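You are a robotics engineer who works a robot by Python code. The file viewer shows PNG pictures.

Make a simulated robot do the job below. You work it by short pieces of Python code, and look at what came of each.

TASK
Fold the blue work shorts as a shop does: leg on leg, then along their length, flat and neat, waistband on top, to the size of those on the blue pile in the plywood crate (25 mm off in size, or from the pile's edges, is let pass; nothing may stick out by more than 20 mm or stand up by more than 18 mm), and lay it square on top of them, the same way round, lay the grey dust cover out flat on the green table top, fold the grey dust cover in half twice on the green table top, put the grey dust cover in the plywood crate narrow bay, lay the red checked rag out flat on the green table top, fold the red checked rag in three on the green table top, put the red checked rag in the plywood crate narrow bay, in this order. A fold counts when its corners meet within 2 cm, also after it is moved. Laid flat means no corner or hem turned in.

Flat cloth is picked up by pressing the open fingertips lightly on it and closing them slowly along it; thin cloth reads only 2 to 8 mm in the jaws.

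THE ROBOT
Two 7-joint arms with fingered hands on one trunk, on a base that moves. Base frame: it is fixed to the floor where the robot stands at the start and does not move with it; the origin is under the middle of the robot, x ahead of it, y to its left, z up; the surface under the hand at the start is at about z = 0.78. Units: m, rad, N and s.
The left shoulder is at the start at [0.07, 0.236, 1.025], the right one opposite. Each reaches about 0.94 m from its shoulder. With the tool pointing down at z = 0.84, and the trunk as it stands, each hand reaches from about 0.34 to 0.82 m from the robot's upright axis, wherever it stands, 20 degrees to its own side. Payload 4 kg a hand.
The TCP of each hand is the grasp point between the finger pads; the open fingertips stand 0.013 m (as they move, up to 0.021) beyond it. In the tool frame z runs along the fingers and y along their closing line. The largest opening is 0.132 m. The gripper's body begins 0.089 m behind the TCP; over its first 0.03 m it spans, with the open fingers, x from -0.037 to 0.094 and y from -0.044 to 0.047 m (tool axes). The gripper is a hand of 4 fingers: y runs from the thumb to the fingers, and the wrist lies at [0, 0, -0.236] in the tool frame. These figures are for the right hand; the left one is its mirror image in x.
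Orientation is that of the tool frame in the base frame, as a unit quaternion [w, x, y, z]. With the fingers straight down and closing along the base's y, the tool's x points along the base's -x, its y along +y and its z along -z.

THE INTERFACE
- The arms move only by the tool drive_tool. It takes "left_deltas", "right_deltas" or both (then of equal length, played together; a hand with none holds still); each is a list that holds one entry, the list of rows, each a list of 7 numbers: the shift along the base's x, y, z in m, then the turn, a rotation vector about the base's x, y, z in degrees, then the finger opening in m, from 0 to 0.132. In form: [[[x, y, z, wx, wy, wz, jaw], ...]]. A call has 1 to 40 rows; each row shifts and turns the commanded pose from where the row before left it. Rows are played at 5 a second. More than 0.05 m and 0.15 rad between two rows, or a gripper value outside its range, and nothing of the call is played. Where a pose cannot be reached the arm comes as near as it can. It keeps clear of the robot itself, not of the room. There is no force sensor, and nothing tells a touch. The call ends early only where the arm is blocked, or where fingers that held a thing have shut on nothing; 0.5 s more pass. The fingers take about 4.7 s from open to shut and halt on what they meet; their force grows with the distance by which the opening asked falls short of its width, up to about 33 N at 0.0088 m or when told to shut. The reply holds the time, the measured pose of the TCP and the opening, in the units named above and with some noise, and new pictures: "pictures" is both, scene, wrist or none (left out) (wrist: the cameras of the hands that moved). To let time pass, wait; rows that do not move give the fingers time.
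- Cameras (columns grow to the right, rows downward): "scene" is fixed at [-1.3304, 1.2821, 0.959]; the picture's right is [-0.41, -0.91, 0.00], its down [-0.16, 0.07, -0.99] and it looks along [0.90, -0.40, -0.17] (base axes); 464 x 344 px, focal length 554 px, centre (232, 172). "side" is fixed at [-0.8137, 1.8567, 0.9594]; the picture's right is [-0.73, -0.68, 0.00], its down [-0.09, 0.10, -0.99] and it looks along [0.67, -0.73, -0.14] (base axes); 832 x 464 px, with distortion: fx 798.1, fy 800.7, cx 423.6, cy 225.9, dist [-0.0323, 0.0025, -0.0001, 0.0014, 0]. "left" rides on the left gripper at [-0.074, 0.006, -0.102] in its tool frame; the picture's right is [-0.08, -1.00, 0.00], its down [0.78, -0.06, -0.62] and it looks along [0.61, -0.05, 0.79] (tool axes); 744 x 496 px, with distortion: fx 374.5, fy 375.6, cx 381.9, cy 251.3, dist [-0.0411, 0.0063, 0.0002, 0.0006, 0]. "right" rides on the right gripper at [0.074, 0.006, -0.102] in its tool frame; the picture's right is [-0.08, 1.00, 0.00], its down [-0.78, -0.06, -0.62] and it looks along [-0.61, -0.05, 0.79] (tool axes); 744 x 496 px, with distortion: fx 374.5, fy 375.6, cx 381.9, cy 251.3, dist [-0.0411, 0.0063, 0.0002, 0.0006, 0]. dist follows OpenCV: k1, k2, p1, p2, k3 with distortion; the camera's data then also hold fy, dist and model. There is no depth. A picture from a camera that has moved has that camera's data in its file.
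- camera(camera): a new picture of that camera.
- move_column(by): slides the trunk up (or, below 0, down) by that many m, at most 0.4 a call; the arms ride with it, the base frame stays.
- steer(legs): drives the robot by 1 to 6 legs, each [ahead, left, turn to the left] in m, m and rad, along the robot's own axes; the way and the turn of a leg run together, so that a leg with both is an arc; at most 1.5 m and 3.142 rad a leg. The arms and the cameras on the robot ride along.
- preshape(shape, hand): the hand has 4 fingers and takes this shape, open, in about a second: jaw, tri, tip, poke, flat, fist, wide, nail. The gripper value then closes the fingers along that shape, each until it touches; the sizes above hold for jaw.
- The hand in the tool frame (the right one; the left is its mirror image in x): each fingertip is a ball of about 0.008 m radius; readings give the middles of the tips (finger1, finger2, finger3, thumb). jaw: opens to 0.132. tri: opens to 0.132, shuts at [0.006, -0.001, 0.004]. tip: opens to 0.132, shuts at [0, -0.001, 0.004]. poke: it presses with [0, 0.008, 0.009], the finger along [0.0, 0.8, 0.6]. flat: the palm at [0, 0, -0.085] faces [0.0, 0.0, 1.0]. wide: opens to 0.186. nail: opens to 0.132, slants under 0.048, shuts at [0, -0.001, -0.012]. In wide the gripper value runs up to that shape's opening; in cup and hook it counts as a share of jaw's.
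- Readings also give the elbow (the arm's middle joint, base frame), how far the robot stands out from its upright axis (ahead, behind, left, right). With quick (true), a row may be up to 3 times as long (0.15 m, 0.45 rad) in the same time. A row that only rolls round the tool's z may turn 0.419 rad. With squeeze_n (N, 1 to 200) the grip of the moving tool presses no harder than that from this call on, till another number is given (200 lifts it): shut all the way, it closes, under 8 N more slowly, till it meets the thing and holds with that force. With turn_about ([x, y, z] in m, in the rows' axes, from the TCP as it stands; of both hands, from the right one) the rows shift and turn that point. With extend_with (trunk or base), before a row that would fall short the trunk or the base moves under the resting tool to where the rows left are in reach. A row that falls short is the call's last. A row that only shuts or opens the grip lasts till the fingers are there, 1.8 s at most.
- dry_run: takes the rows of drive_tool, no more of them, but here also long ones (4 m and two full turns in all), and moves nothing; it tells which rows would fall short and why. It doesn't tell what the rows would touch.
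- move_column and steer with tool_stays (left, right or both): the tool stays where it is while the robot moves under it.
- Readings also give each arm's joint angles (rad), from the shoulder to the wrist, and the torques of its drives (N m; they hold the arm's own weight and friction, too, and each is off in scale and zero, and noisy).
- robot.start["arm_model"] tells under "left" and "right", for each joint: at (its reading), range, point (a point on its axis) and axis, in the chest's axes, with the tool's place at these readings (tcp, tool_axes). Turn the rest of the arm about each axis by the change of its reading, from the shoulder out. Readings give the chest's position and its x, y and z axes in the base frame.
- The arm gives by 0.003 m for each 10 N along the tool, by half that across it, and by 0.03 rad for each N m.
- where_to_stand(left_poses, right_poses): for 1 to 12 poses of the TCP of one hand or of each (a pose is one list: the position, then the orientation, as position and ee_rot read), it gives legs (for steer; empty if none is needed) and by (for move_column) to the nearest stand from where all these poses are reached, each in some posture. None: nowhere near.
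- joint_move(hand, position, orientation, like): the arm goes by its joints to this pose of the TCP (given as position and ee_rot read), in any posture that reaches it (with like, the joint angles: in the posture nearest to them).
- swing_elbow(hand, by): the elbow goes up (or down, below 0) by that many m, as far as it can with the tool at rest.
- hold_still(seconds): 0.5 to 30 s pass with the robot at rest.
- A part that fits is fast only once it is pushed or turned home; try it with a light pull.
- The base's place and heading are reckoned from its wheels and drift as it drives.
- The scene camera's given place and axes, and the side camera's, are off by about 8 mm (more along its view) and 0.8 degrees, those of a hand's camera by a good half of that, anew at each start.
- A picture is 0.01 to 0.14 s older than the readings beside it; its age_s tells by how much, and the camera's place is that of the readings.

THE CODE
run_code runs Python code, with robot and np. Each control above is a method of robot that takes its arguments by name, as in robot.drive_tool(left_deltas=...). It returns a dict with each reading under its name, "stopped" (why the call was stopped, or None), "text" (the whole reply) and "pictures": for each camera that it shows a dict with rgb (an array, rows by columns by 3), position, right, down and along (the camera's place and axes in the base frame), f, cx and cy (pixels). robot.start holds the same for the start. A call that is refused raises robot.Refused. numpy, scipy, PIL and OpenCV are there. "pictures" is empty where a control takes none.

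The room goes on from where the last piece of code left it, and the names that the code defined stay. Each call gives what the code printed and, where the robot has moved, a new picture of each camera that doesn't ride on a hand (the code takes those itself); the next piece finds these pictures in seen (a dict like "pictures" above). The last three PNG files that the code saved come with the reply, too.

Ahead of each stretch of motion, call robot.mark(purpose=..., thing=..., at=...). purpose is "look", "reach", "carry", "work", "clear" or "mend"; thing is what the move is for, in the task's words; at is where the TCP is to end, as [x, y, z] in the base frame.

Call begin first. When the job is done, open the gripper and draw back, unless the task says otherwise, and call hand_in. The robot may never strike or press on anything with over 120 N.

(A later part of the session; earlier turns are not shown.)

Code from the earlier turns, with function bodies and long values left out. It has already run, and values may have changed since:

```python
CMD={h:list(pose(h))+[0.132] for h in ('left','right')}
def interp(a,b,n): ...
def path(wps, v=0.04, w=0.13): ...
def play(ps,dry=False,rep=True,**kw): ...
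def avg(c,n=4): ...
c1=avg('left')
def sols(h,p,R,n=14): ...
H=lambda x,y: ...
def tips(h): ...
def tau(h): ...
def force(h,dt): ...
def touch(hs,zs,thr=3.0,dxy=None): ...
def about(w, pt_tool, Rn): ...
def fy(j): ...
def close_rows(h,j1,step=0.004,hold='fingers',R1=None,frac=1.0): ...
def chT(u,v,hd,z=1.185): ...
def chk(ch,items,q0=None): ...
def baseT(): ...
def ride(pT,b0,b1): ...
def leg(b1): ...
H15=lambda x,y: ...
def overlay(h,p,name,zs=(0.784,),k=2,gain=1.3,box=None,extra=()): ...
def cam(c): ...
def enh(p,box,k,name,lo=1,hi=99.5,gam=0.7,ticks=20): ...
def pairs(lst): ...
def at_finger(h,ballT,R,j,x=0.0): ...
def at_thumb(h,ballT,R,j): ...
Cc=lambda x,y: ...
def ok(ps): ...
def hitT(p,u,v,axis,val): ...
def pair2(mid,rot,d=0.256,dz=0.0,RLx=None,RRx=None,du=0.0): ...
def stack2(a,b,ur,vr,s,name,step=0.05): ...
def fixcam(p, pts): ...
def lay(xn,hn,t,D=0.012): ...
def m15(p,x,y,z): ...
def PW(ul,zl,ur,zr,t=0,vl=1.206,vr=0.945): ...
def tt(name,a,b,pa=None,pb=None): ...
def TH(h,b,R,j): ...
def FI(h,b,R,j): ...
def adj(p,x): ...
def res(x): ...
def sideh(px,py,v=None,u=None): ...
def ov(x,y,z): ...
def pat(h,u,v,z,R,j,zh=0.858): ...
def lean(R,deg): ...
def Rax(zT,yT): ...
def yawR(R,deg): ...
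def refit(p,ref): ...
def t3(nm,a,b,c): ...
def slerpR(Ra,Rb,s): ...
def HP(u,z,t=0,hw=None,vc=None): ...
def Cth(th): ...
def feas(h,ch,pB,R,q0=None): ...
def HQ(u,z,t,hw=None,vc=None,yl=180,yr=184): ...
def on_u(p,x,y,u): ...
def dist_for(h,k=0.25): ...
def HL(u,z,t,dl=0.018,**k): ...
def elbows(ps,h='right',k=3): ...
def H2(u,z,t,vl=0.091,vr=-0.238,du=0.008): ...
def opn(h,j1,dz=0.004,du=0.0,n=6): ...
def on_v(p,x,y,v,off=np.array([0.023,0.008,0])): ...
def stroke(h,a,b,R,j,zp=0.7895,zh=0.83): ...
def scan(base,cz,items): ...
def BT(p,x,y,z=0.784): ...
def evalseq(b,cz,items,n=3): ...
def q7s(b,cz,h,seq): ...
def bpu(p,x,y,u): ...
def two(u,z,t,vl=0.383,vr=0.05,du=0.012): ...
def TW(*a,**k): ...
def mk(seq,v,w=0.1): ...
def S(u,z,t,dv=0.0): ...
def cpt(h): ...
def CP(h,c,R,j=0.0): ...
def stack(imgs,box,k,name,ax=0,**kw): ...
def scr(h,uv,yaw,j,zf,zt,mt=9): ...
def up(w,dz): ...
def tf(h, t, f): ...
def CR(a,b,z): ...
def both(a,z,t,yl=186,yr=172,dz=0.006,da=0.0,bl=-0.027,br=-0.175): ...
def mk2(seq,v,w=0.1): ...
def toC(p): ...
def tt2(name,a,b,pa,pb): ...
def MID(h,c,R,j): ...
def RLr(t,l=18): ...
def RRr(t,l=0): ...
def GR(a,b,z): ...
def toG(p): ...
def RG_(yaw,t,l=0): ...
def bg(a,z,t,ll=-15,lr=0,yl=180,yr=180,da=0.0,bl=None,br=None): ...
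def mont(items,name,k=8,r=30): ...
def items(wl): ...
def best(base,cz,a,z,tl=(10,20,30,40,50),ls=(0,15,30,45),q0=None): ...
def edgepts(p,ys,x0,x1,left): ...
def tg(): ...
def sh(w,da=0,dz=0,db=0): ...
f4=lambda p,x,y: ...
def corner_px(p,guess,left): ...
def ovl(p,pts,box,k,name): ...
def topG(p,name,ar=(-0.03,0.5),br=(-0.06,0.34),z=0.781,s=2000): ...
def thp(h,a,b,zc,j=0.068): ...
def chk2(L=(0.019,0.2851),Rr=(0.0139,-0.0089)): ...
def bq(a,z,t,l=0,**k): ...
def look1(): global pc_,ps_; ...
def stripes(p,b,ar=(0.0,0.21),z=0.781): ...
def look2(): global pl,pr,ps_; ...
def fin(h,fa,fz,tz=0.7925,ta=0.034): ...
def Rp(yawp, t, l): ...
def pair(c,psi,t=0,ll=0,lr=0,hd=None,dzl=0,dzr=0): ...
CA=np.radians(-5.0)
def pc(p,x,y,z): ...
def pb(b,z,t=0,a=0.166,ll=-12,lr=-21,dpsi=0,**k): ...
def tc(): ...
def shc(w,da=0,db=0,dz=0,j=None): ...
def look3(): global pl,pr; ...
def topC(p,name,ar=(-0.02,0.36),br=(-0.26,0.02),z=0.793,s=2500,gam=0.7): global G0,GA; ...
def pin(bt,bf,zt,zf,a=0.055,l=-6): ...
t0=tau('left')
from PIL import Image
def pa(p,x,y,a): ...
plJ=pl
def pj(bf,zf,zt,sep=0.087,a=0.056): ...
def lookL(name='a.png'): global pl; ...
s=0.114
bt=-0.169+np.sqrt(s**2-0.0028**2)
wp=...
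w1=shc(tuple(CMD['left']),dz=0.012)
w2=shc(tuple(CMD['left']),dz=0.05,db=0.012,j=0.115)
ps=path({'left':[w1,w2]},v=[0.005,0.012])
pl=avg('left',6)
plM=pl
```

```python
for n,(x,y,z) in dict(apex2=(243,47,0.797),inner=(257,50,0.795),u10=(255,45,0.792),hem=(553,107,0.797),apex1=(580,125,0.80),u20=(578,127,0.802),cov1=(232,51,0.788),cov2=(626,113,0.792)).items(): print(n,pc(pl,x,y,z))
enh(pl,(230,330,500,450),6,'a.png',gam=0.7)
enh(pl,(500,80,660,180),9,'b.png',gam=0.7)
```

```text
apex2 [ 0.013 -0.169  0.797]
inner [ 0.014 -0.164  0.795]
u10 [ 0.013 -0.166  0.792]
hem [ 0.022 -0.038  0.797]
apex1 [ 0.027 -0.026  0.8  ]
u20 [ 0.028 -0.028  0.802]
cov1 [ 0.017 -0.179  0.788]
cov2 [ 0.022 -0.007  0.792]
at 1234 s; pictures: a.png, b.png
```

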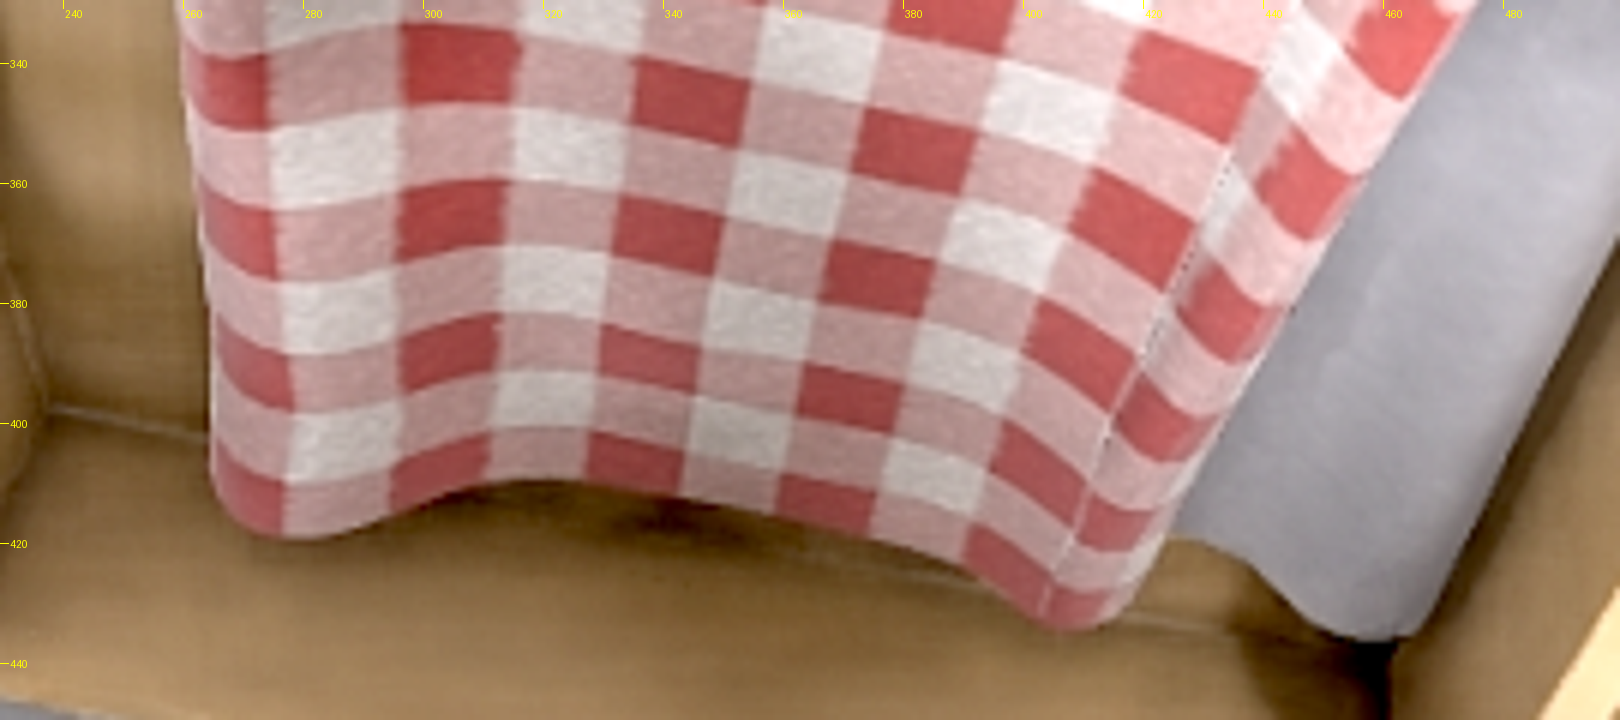

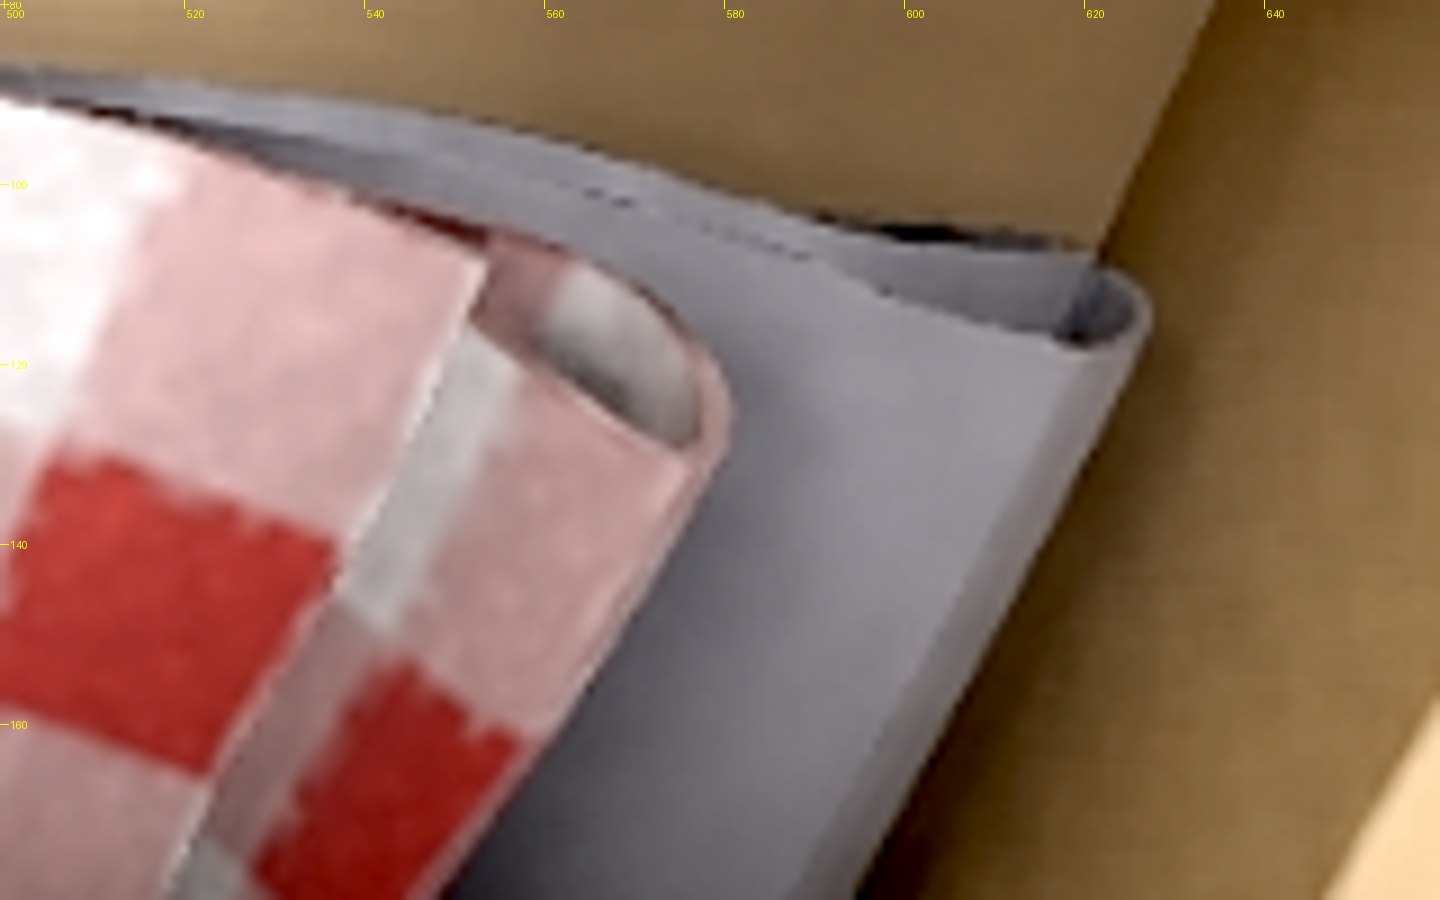

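```python
pl=avg('left',12)
enh(pl,(215,35,285,105),14,'a.png',gam=0.8)
enh(pl,(215,60,300,260),6,'b.png',gam=0.8)
pr=avg('right',8)
enh(pr,(0,100,340,496),3,'c.png',gam=0.7)
```

```text
at 1234 s; pictures: a.png, b.png, c.png
```

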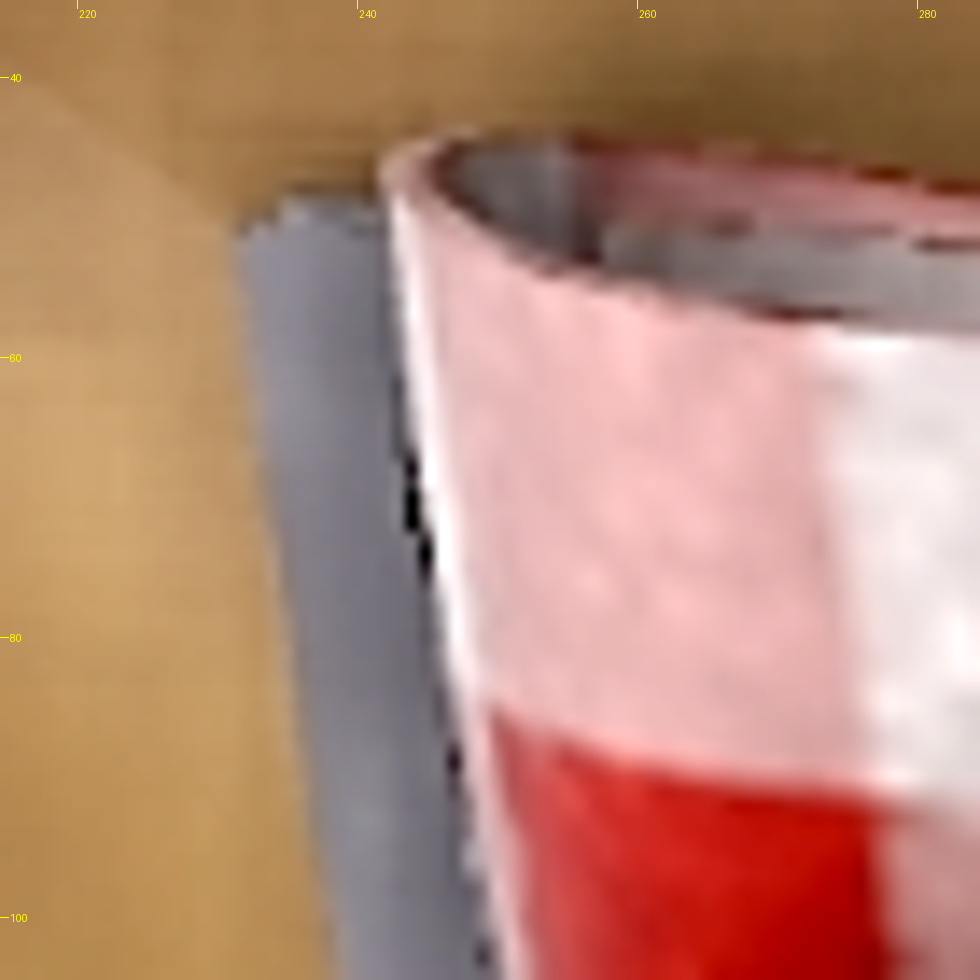

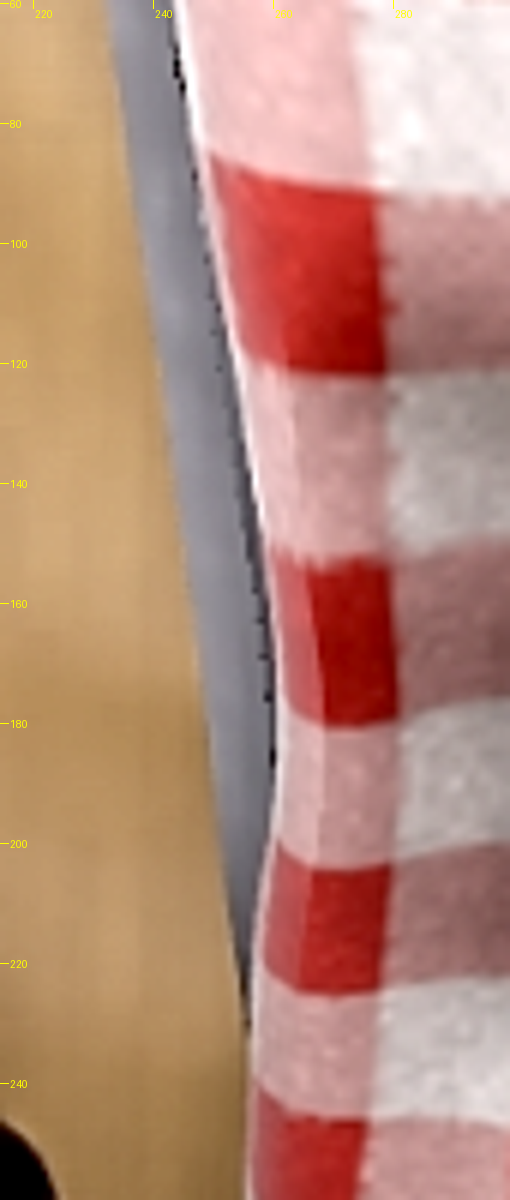

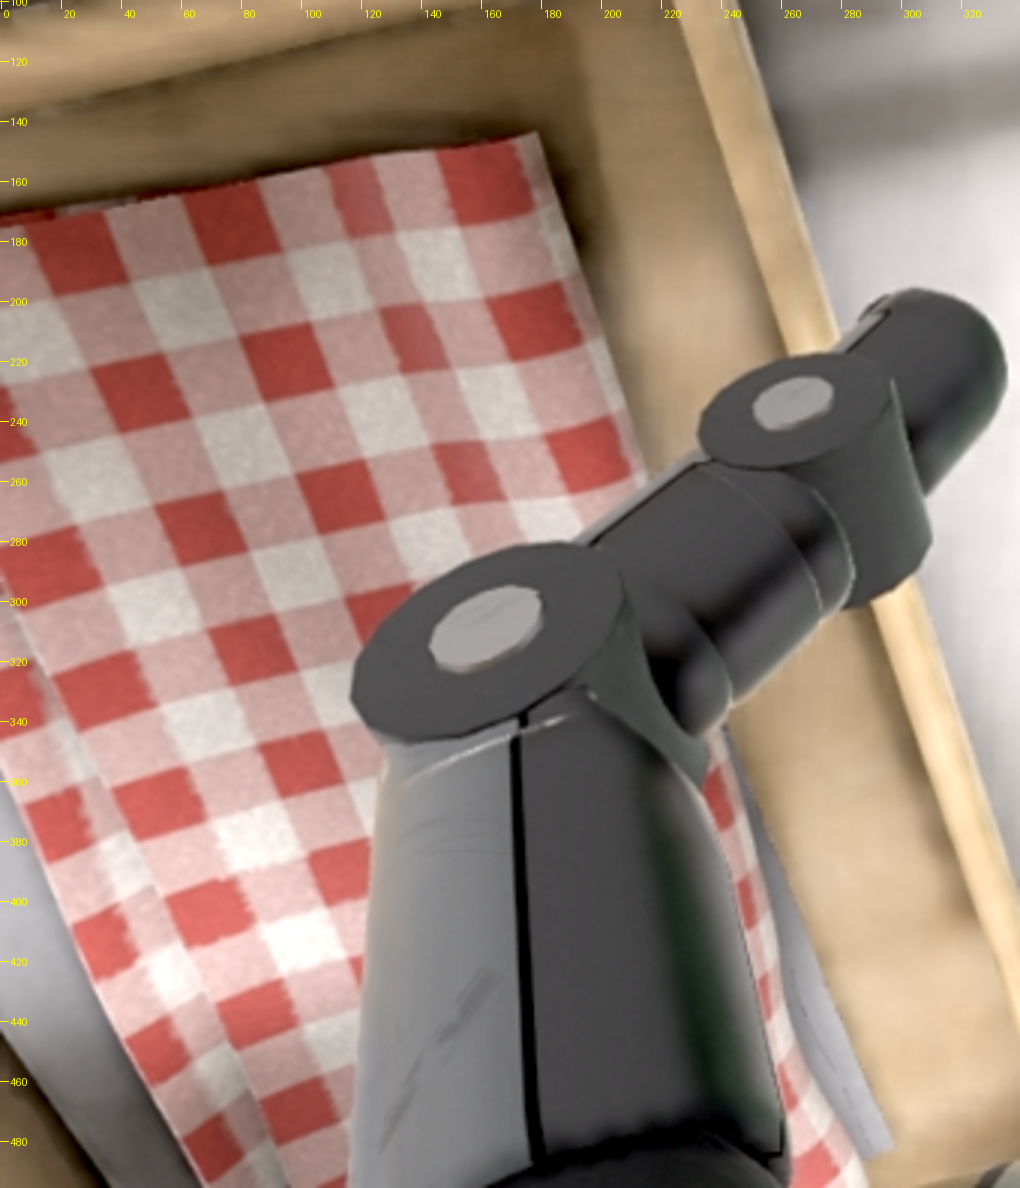

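```python
pr=avg('right',16)
enh(pr,(230,390,320,496),10,'a.png',gam=1.0)
print('before',pc(plJ,705,114,0.792),'after',pc(plM,626,113,0.792),' dashes',pc(pl,243.5,70,0.79),pc(pl,258.5,170,0.79),'edge',pc(pl,233,70,0.788),pc(pl,247,170,0.788))
print('far before',pc(plJ,510,425,0.80),'after',pc(plM,468,430,0.80))
enh(plJ,(560,70,744,180),7,'b.png',gam=0.8)
```

```text
before [ 0.022 -0.006  0.792] after [ 0.022 -0.007  0.792]  dashes [ 0.024 -0.174  0.79 ] [ 0.074 -0.173  0.79 ] edge [ 0.025 -0.18   0.788] [ 0.076 -0.18   0.788]
far before [ 0.276 -0.022  0.8  ] after [ 0.276 -0.018  0.8  ]
at 1234 s; pictures: a.png, b.png
```

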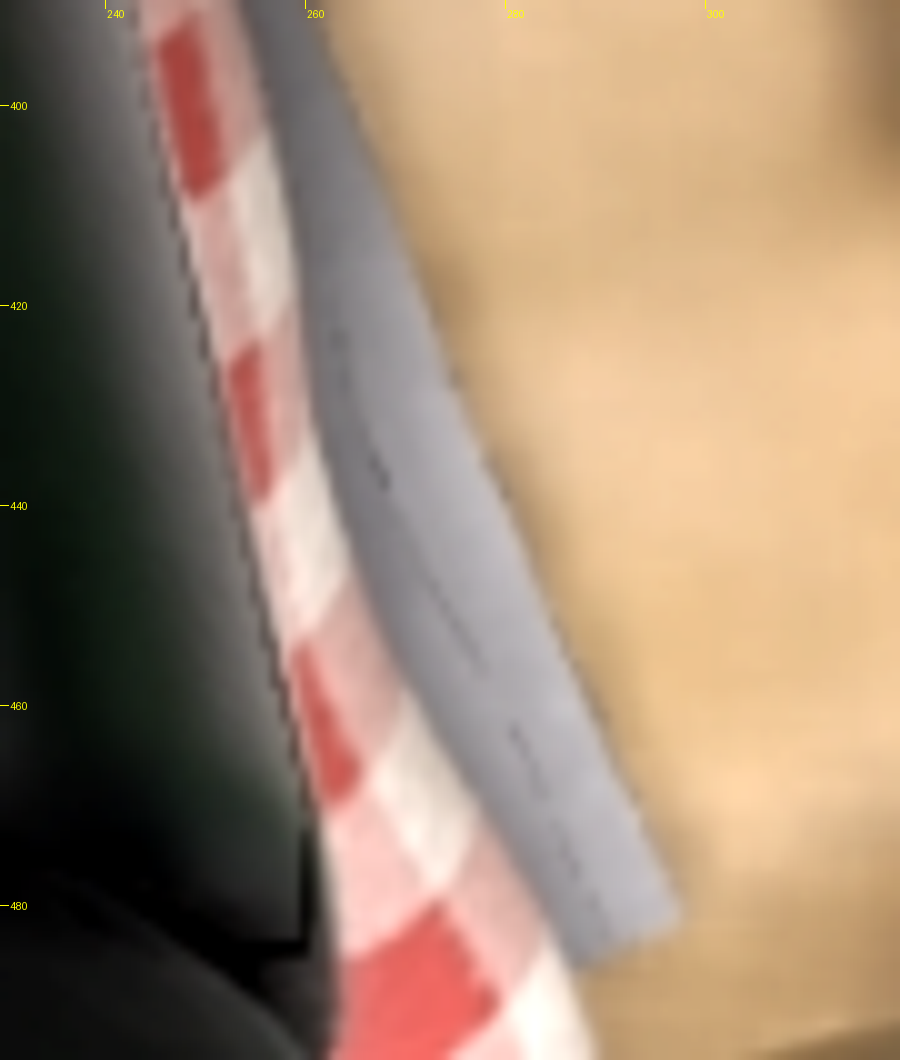

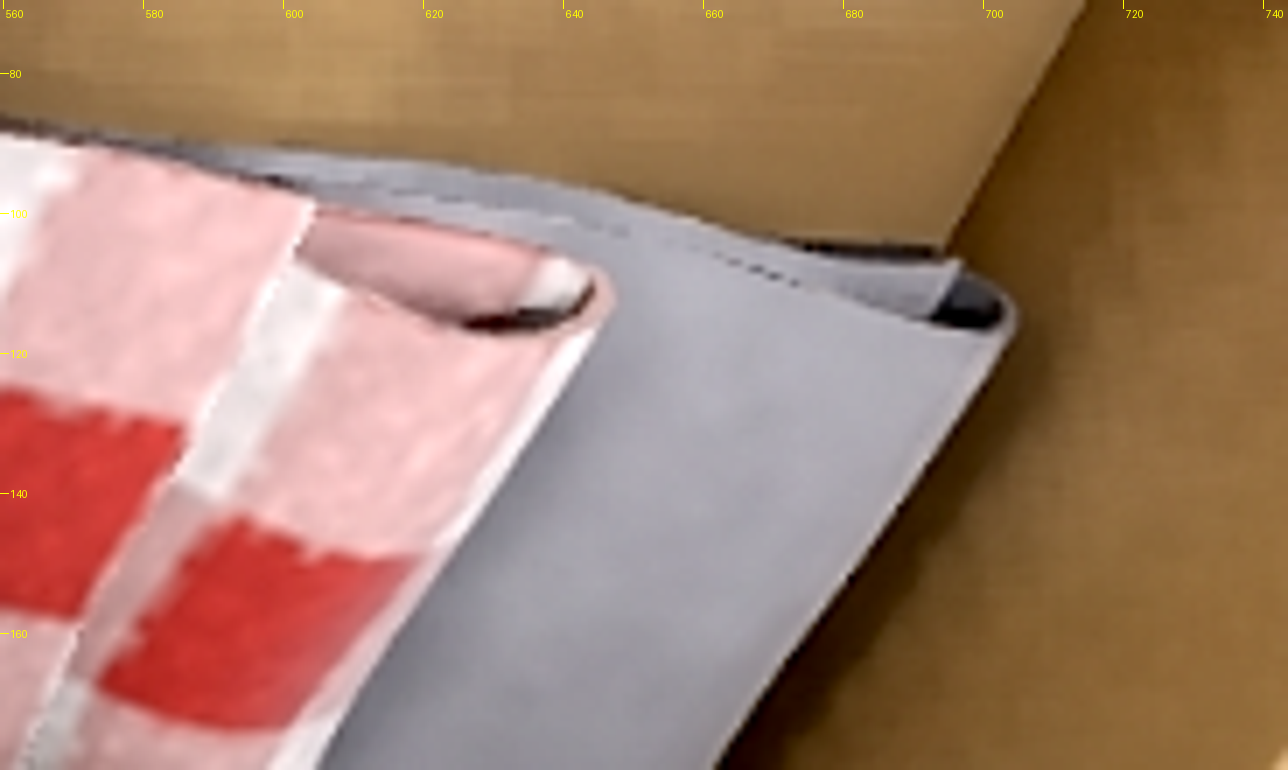

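```python
L=tuple(CMD['left']); Rr=tuple(CMD['right'])
wl=[shc(L,da=-0.02,db=0.03,dz=0.07,j=0.132),shc(L,da=-0.08,db=0.17,dz=0.16,j=0.132)]
Rend=Rp(90+np.degrees(CA),-10,-10)
wr=[shc(Rr,da=-0.05,db=-0.01,dz=0.04,j=0.06),shc(Rr,da=-0.17,db=-0.04,dz=0.08,j=0.132)]
ps={'left':interp(L,wl[0],5)+interp(wl[0],wl[1],13),'right':interp(Rr,wr[0],5)+interp(wr[0],wr[1],13)}
print(ok(ps))
```

```text
every row is in reach
left fingertips at the last pose, as now bent (base frame): [[0.291, 0.918, 1.025], [0.314, 0.92, 1.025], [0.337, 0.923, 1.025], [0.3, 1.051, 1.007]]
right fingertips at the last pose, as now bent (base frame): [[0.476, 0.518, 1.063], [0.463, 0.584, 1.021], [0.432, 0.513, 1.051], [0.465, 0.634, 1.008]]
True
at 1234 s; pictures: scene, side
```

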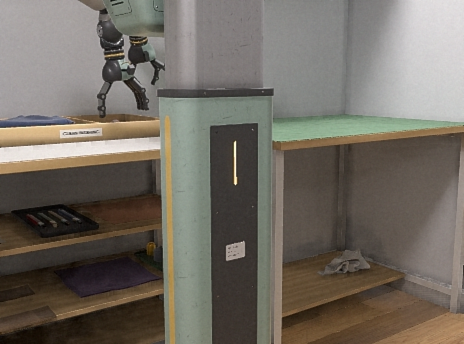

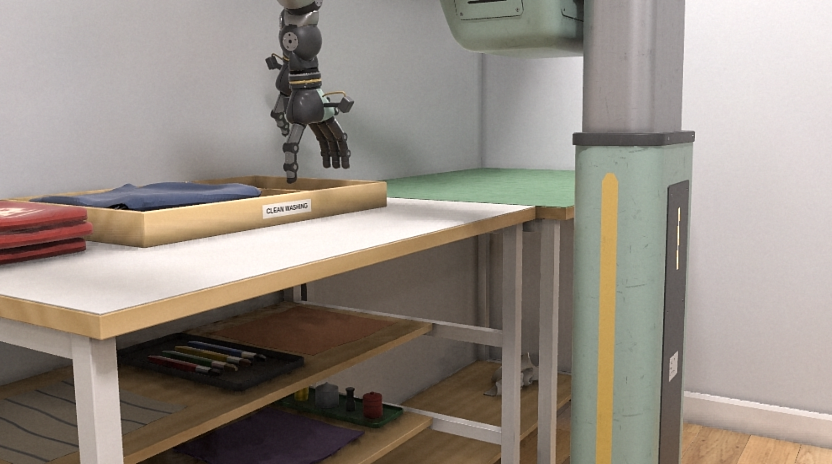

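```python
robot.mark(purpose='clear',thing='red checked rag',at=[float(x) for x in wl[1][0]])
r=play(ps); tc()
pl=avg('left',8); pr=avg('right',8)
Image.fromarray(pl['rgb'].astype(np.uint8)).resize((1488,992),Image.LANCZOS).save('a.png')
Image.fromarray(pr['rgb'].astype(np.uint8)).resize((1488,992),Image.LANCZOS).save('b.png')
sd=avg('side',8); enh(sd,(0,130,420,290),4,'c.png',gam=0.9)
```

```text
left pos [0.3065 0.9855 1.021 ] T [0.4937 0.9063 1.021 ] err [-1.4 -0.4  0.1] roterr [ 0.2  0.  -0.1] jaw 0.131 q [ 2.05  0.56 -1.82  2.12 -1.21  0.35  1.59] elbowT [0.43 1.23 1.37]
right pos [0.4624 0.6089 1.0186] T [0.5727 0.5065 1.0186] err [-0.   0.8  0.4] roterr [ 0.2 -0.2  0.1] jaw 0.1319 q [ 2.26  0.7  -2.25  2.06 -1.36 -0.08 -1.8 ] elbowT [0.32 0.4  1.4 ]
t 1238.8 base [-0.1193, 0.858, 0.118] chest [-0.1139, 0.859, 1.2341]
left [[-0.049, -0.004, 1.027], [-0.026, -0.005, 1.027], [-0.003, -0.005, 1.026], [-0.025, 0.144, 1.007]] 0.131
right [[0.091, -0.414, 1.064], [0.079, -0.394, 1.034], [0.047, -0.415, 1.05], [0.101, -0.252, 0.993]] 0.1319
at 1239 s; pictures: scene, side, a.png, b.png, c.png
```

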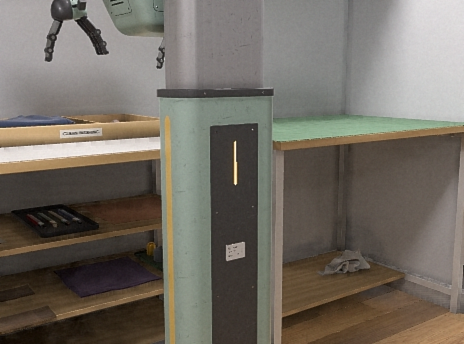

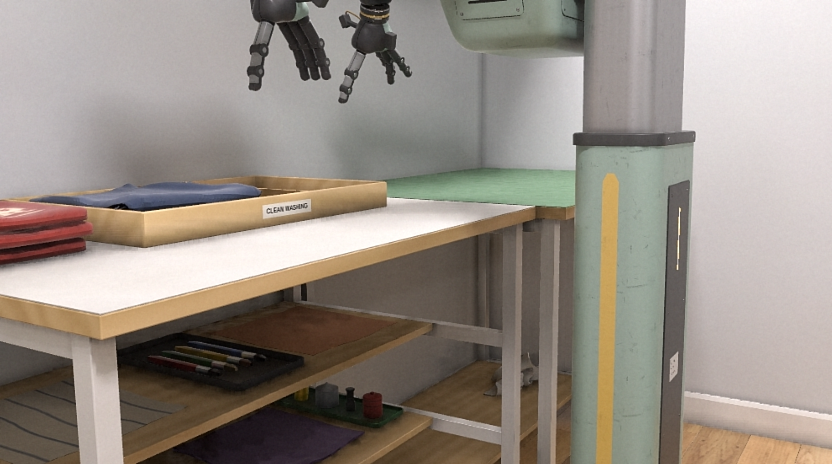

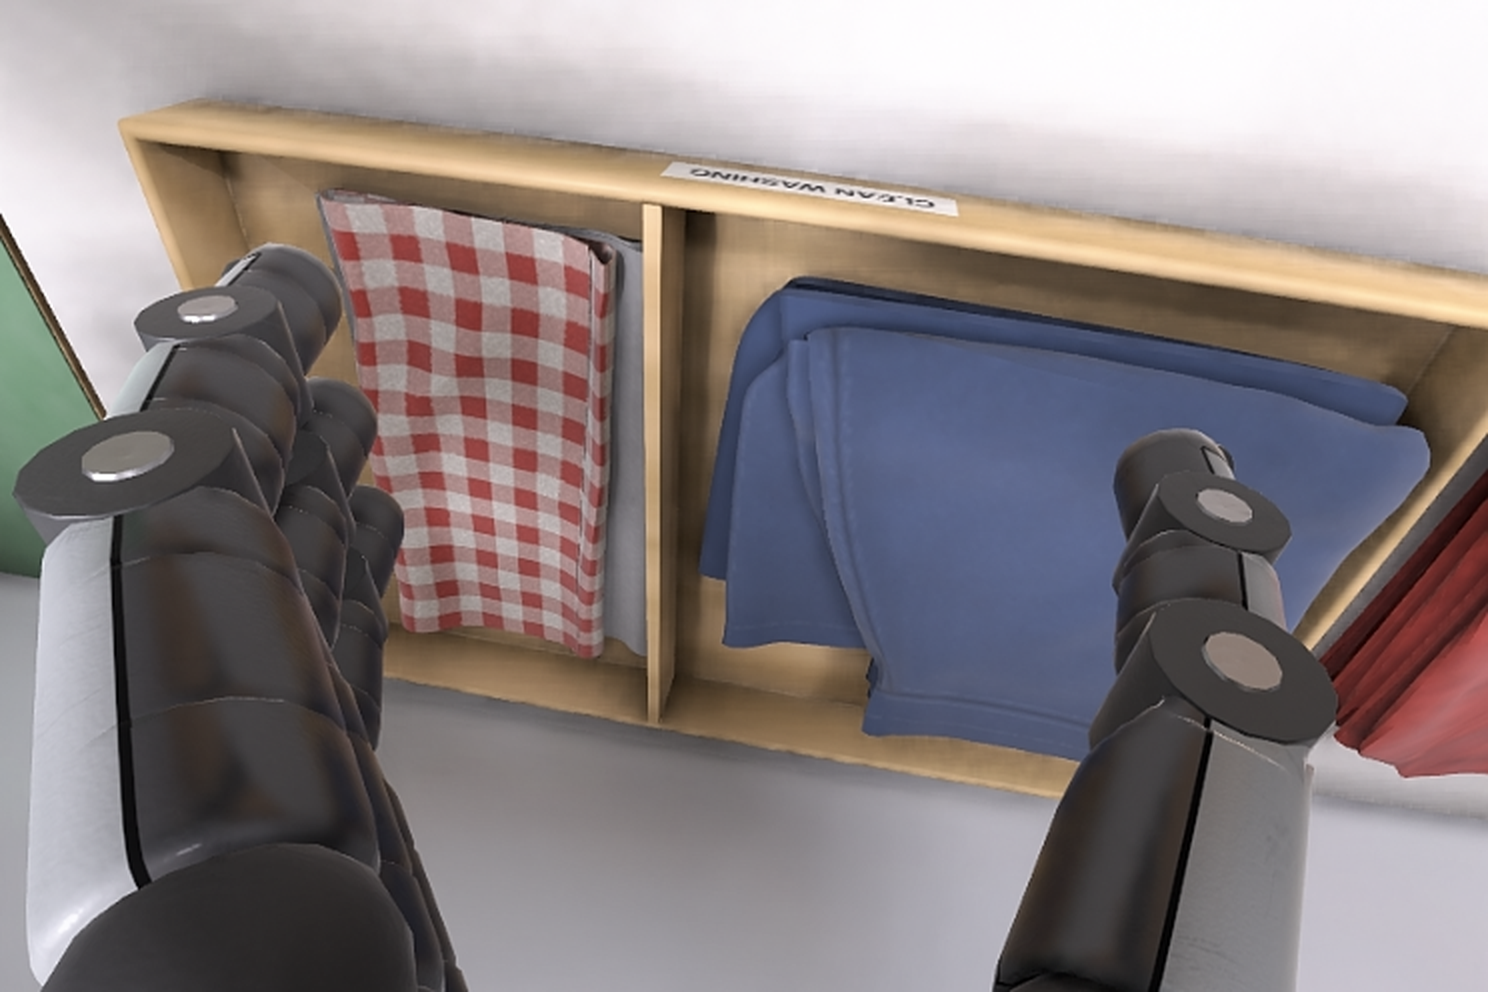

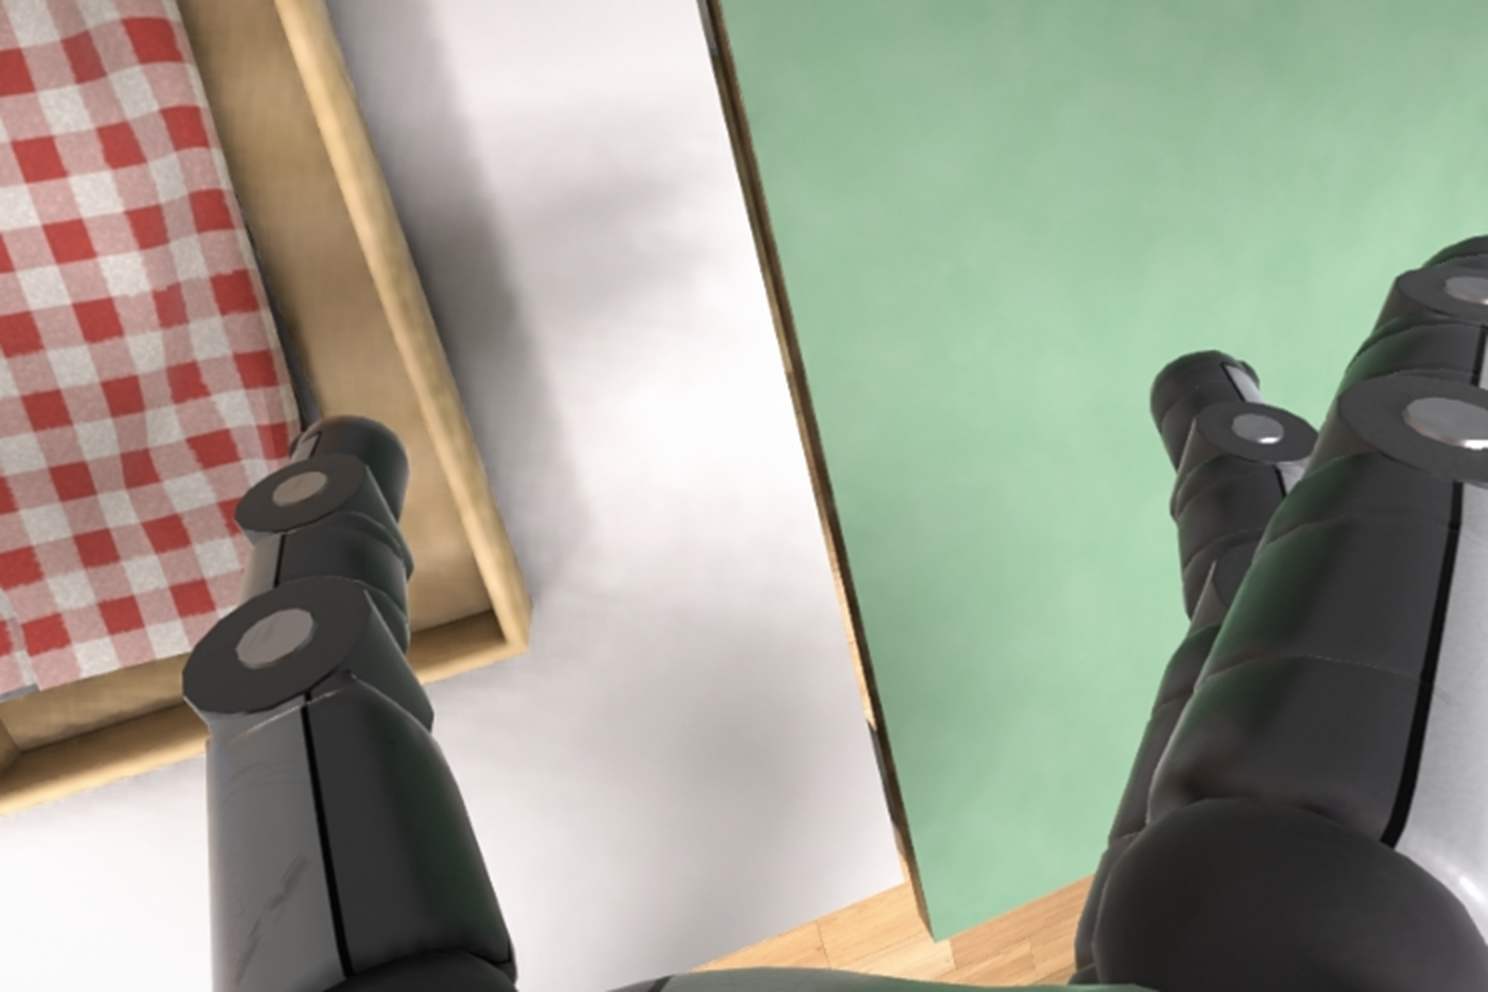

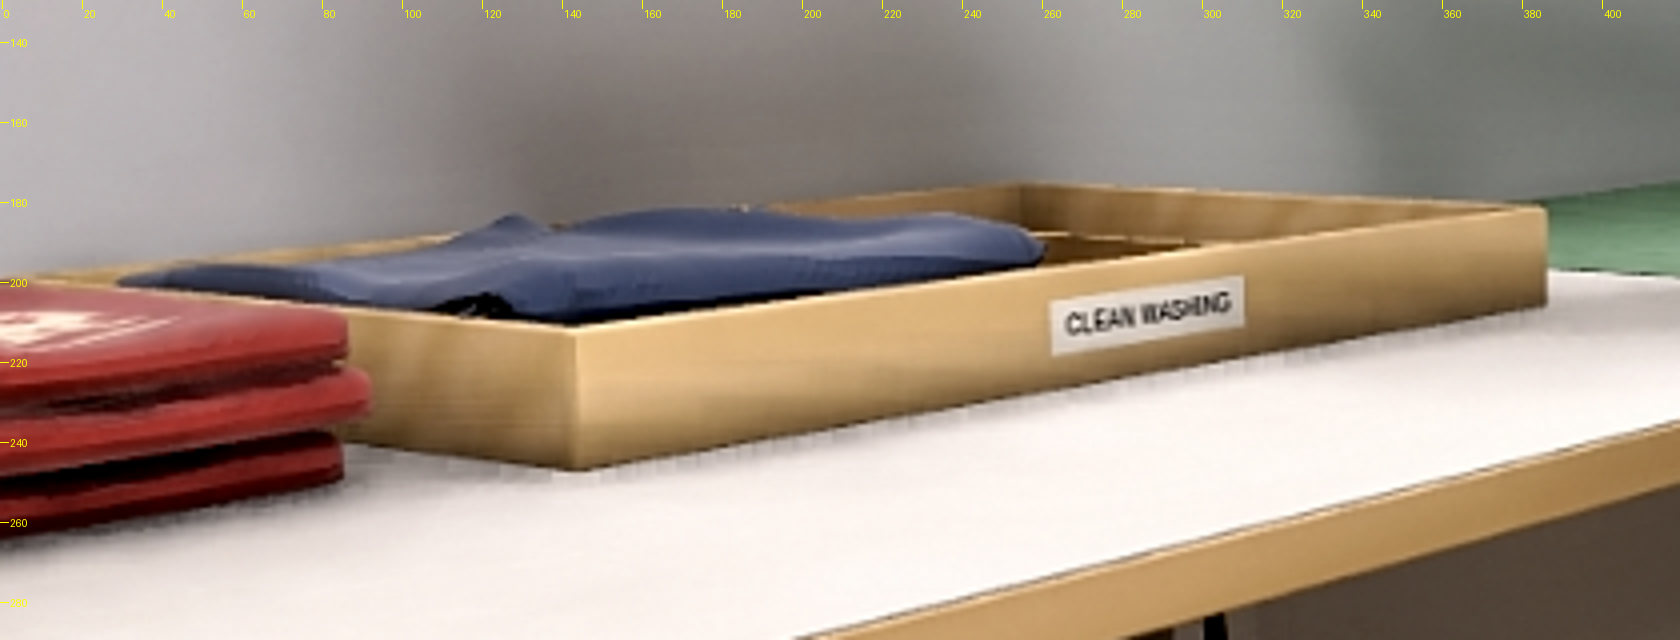

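```python
enh(pl,(140,80,350,160),8,'a.png',gam=0.7)
try:
    topC(pl,'b.png')
except Exception as e: print(e)
enh(pl,(330,120,744,400),4,'c.png',gam=0.7)
for n,(x,y,z) in dict(pileNear1=(395,139,0.80),pileNear2=(700,194,0.80),topNear1=(405,166,0.825),topNear2=(712,217,0.82),pileLeg=(351,288,0.80),topLeg=(363,323,0.815),waist=(433,367,0.83)).items(): print(n,pc(pl,x,y,z))
```

```text
pileNear1 [0.025 0.055 0.8  ]
pileNear2 [0.037 0.327 0.8  ]
topNear1 [0.038 0.068 0.825]
topNear2 [0.047 0.333 0.82 ]
pileLeg [0.214 0.02  0.8  ]
topLeg [0.255 0.04  0.815]
waist [0.299 0.134 0.83 ]
at 1239 s; pictures: a.png, b.png, c.png
```

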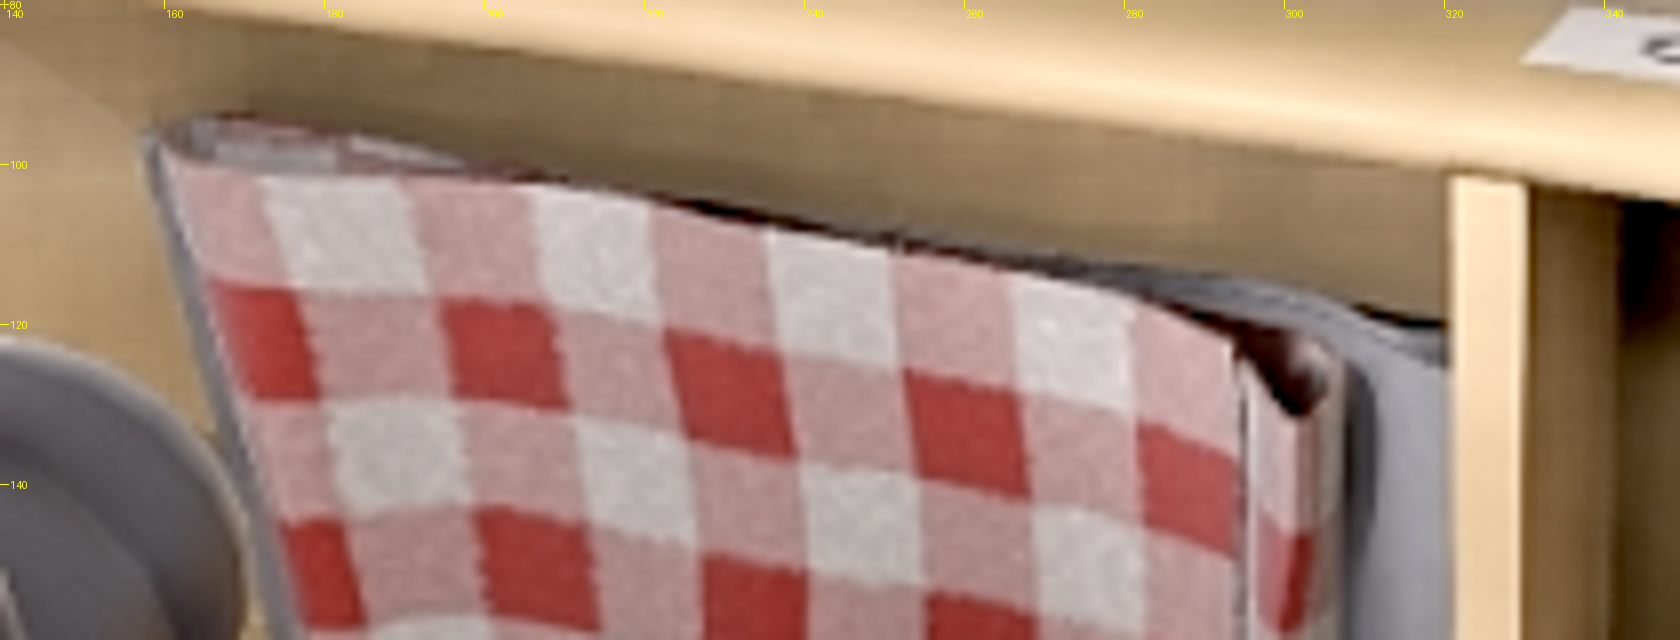

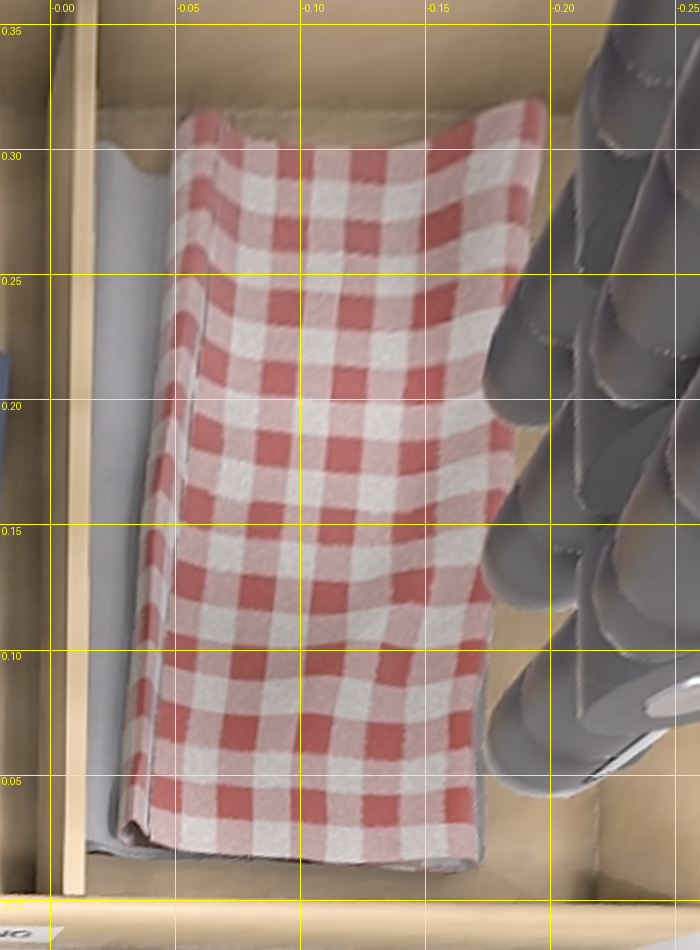

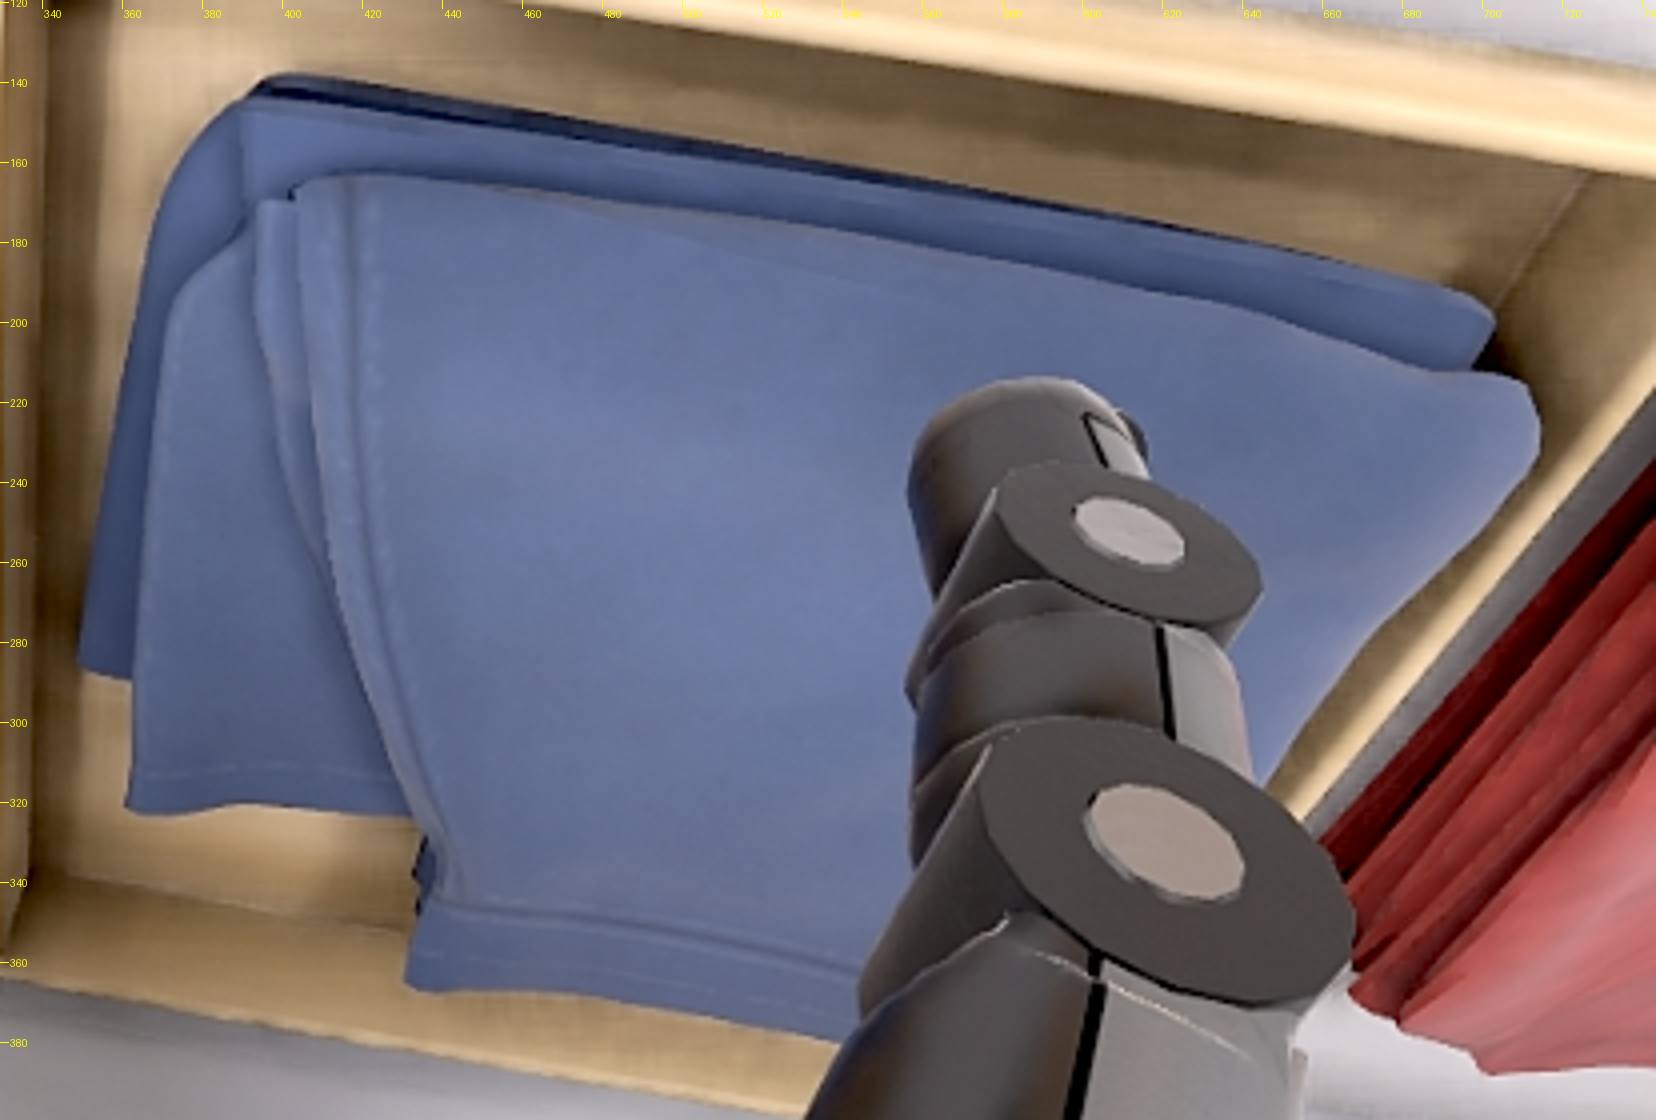

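```python
Image.fromarray(c1['rgb'].astype(np.uint8)).resize((1488,992),Image.LANCZOS).save('a.png')
topC(pl,'b.png',ar=(-0.03,0.38),br=(-0.03,0.40),z=0.825,s=2400)
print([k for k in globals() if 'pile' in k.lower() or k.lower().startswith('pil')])
print({k:np.round(c1[k],3).tolist() for k in ('position','right','down','along')}, [k for k in c1])
```

```text
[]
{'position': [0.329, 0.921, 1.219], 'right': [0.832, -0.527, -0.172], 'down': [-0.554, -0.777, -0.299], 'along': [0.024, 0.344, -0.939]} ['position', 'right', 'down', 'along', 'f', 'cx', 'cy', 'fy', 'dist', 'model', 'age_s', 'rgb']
at 1239 s; pictures: a.png, b.png
```

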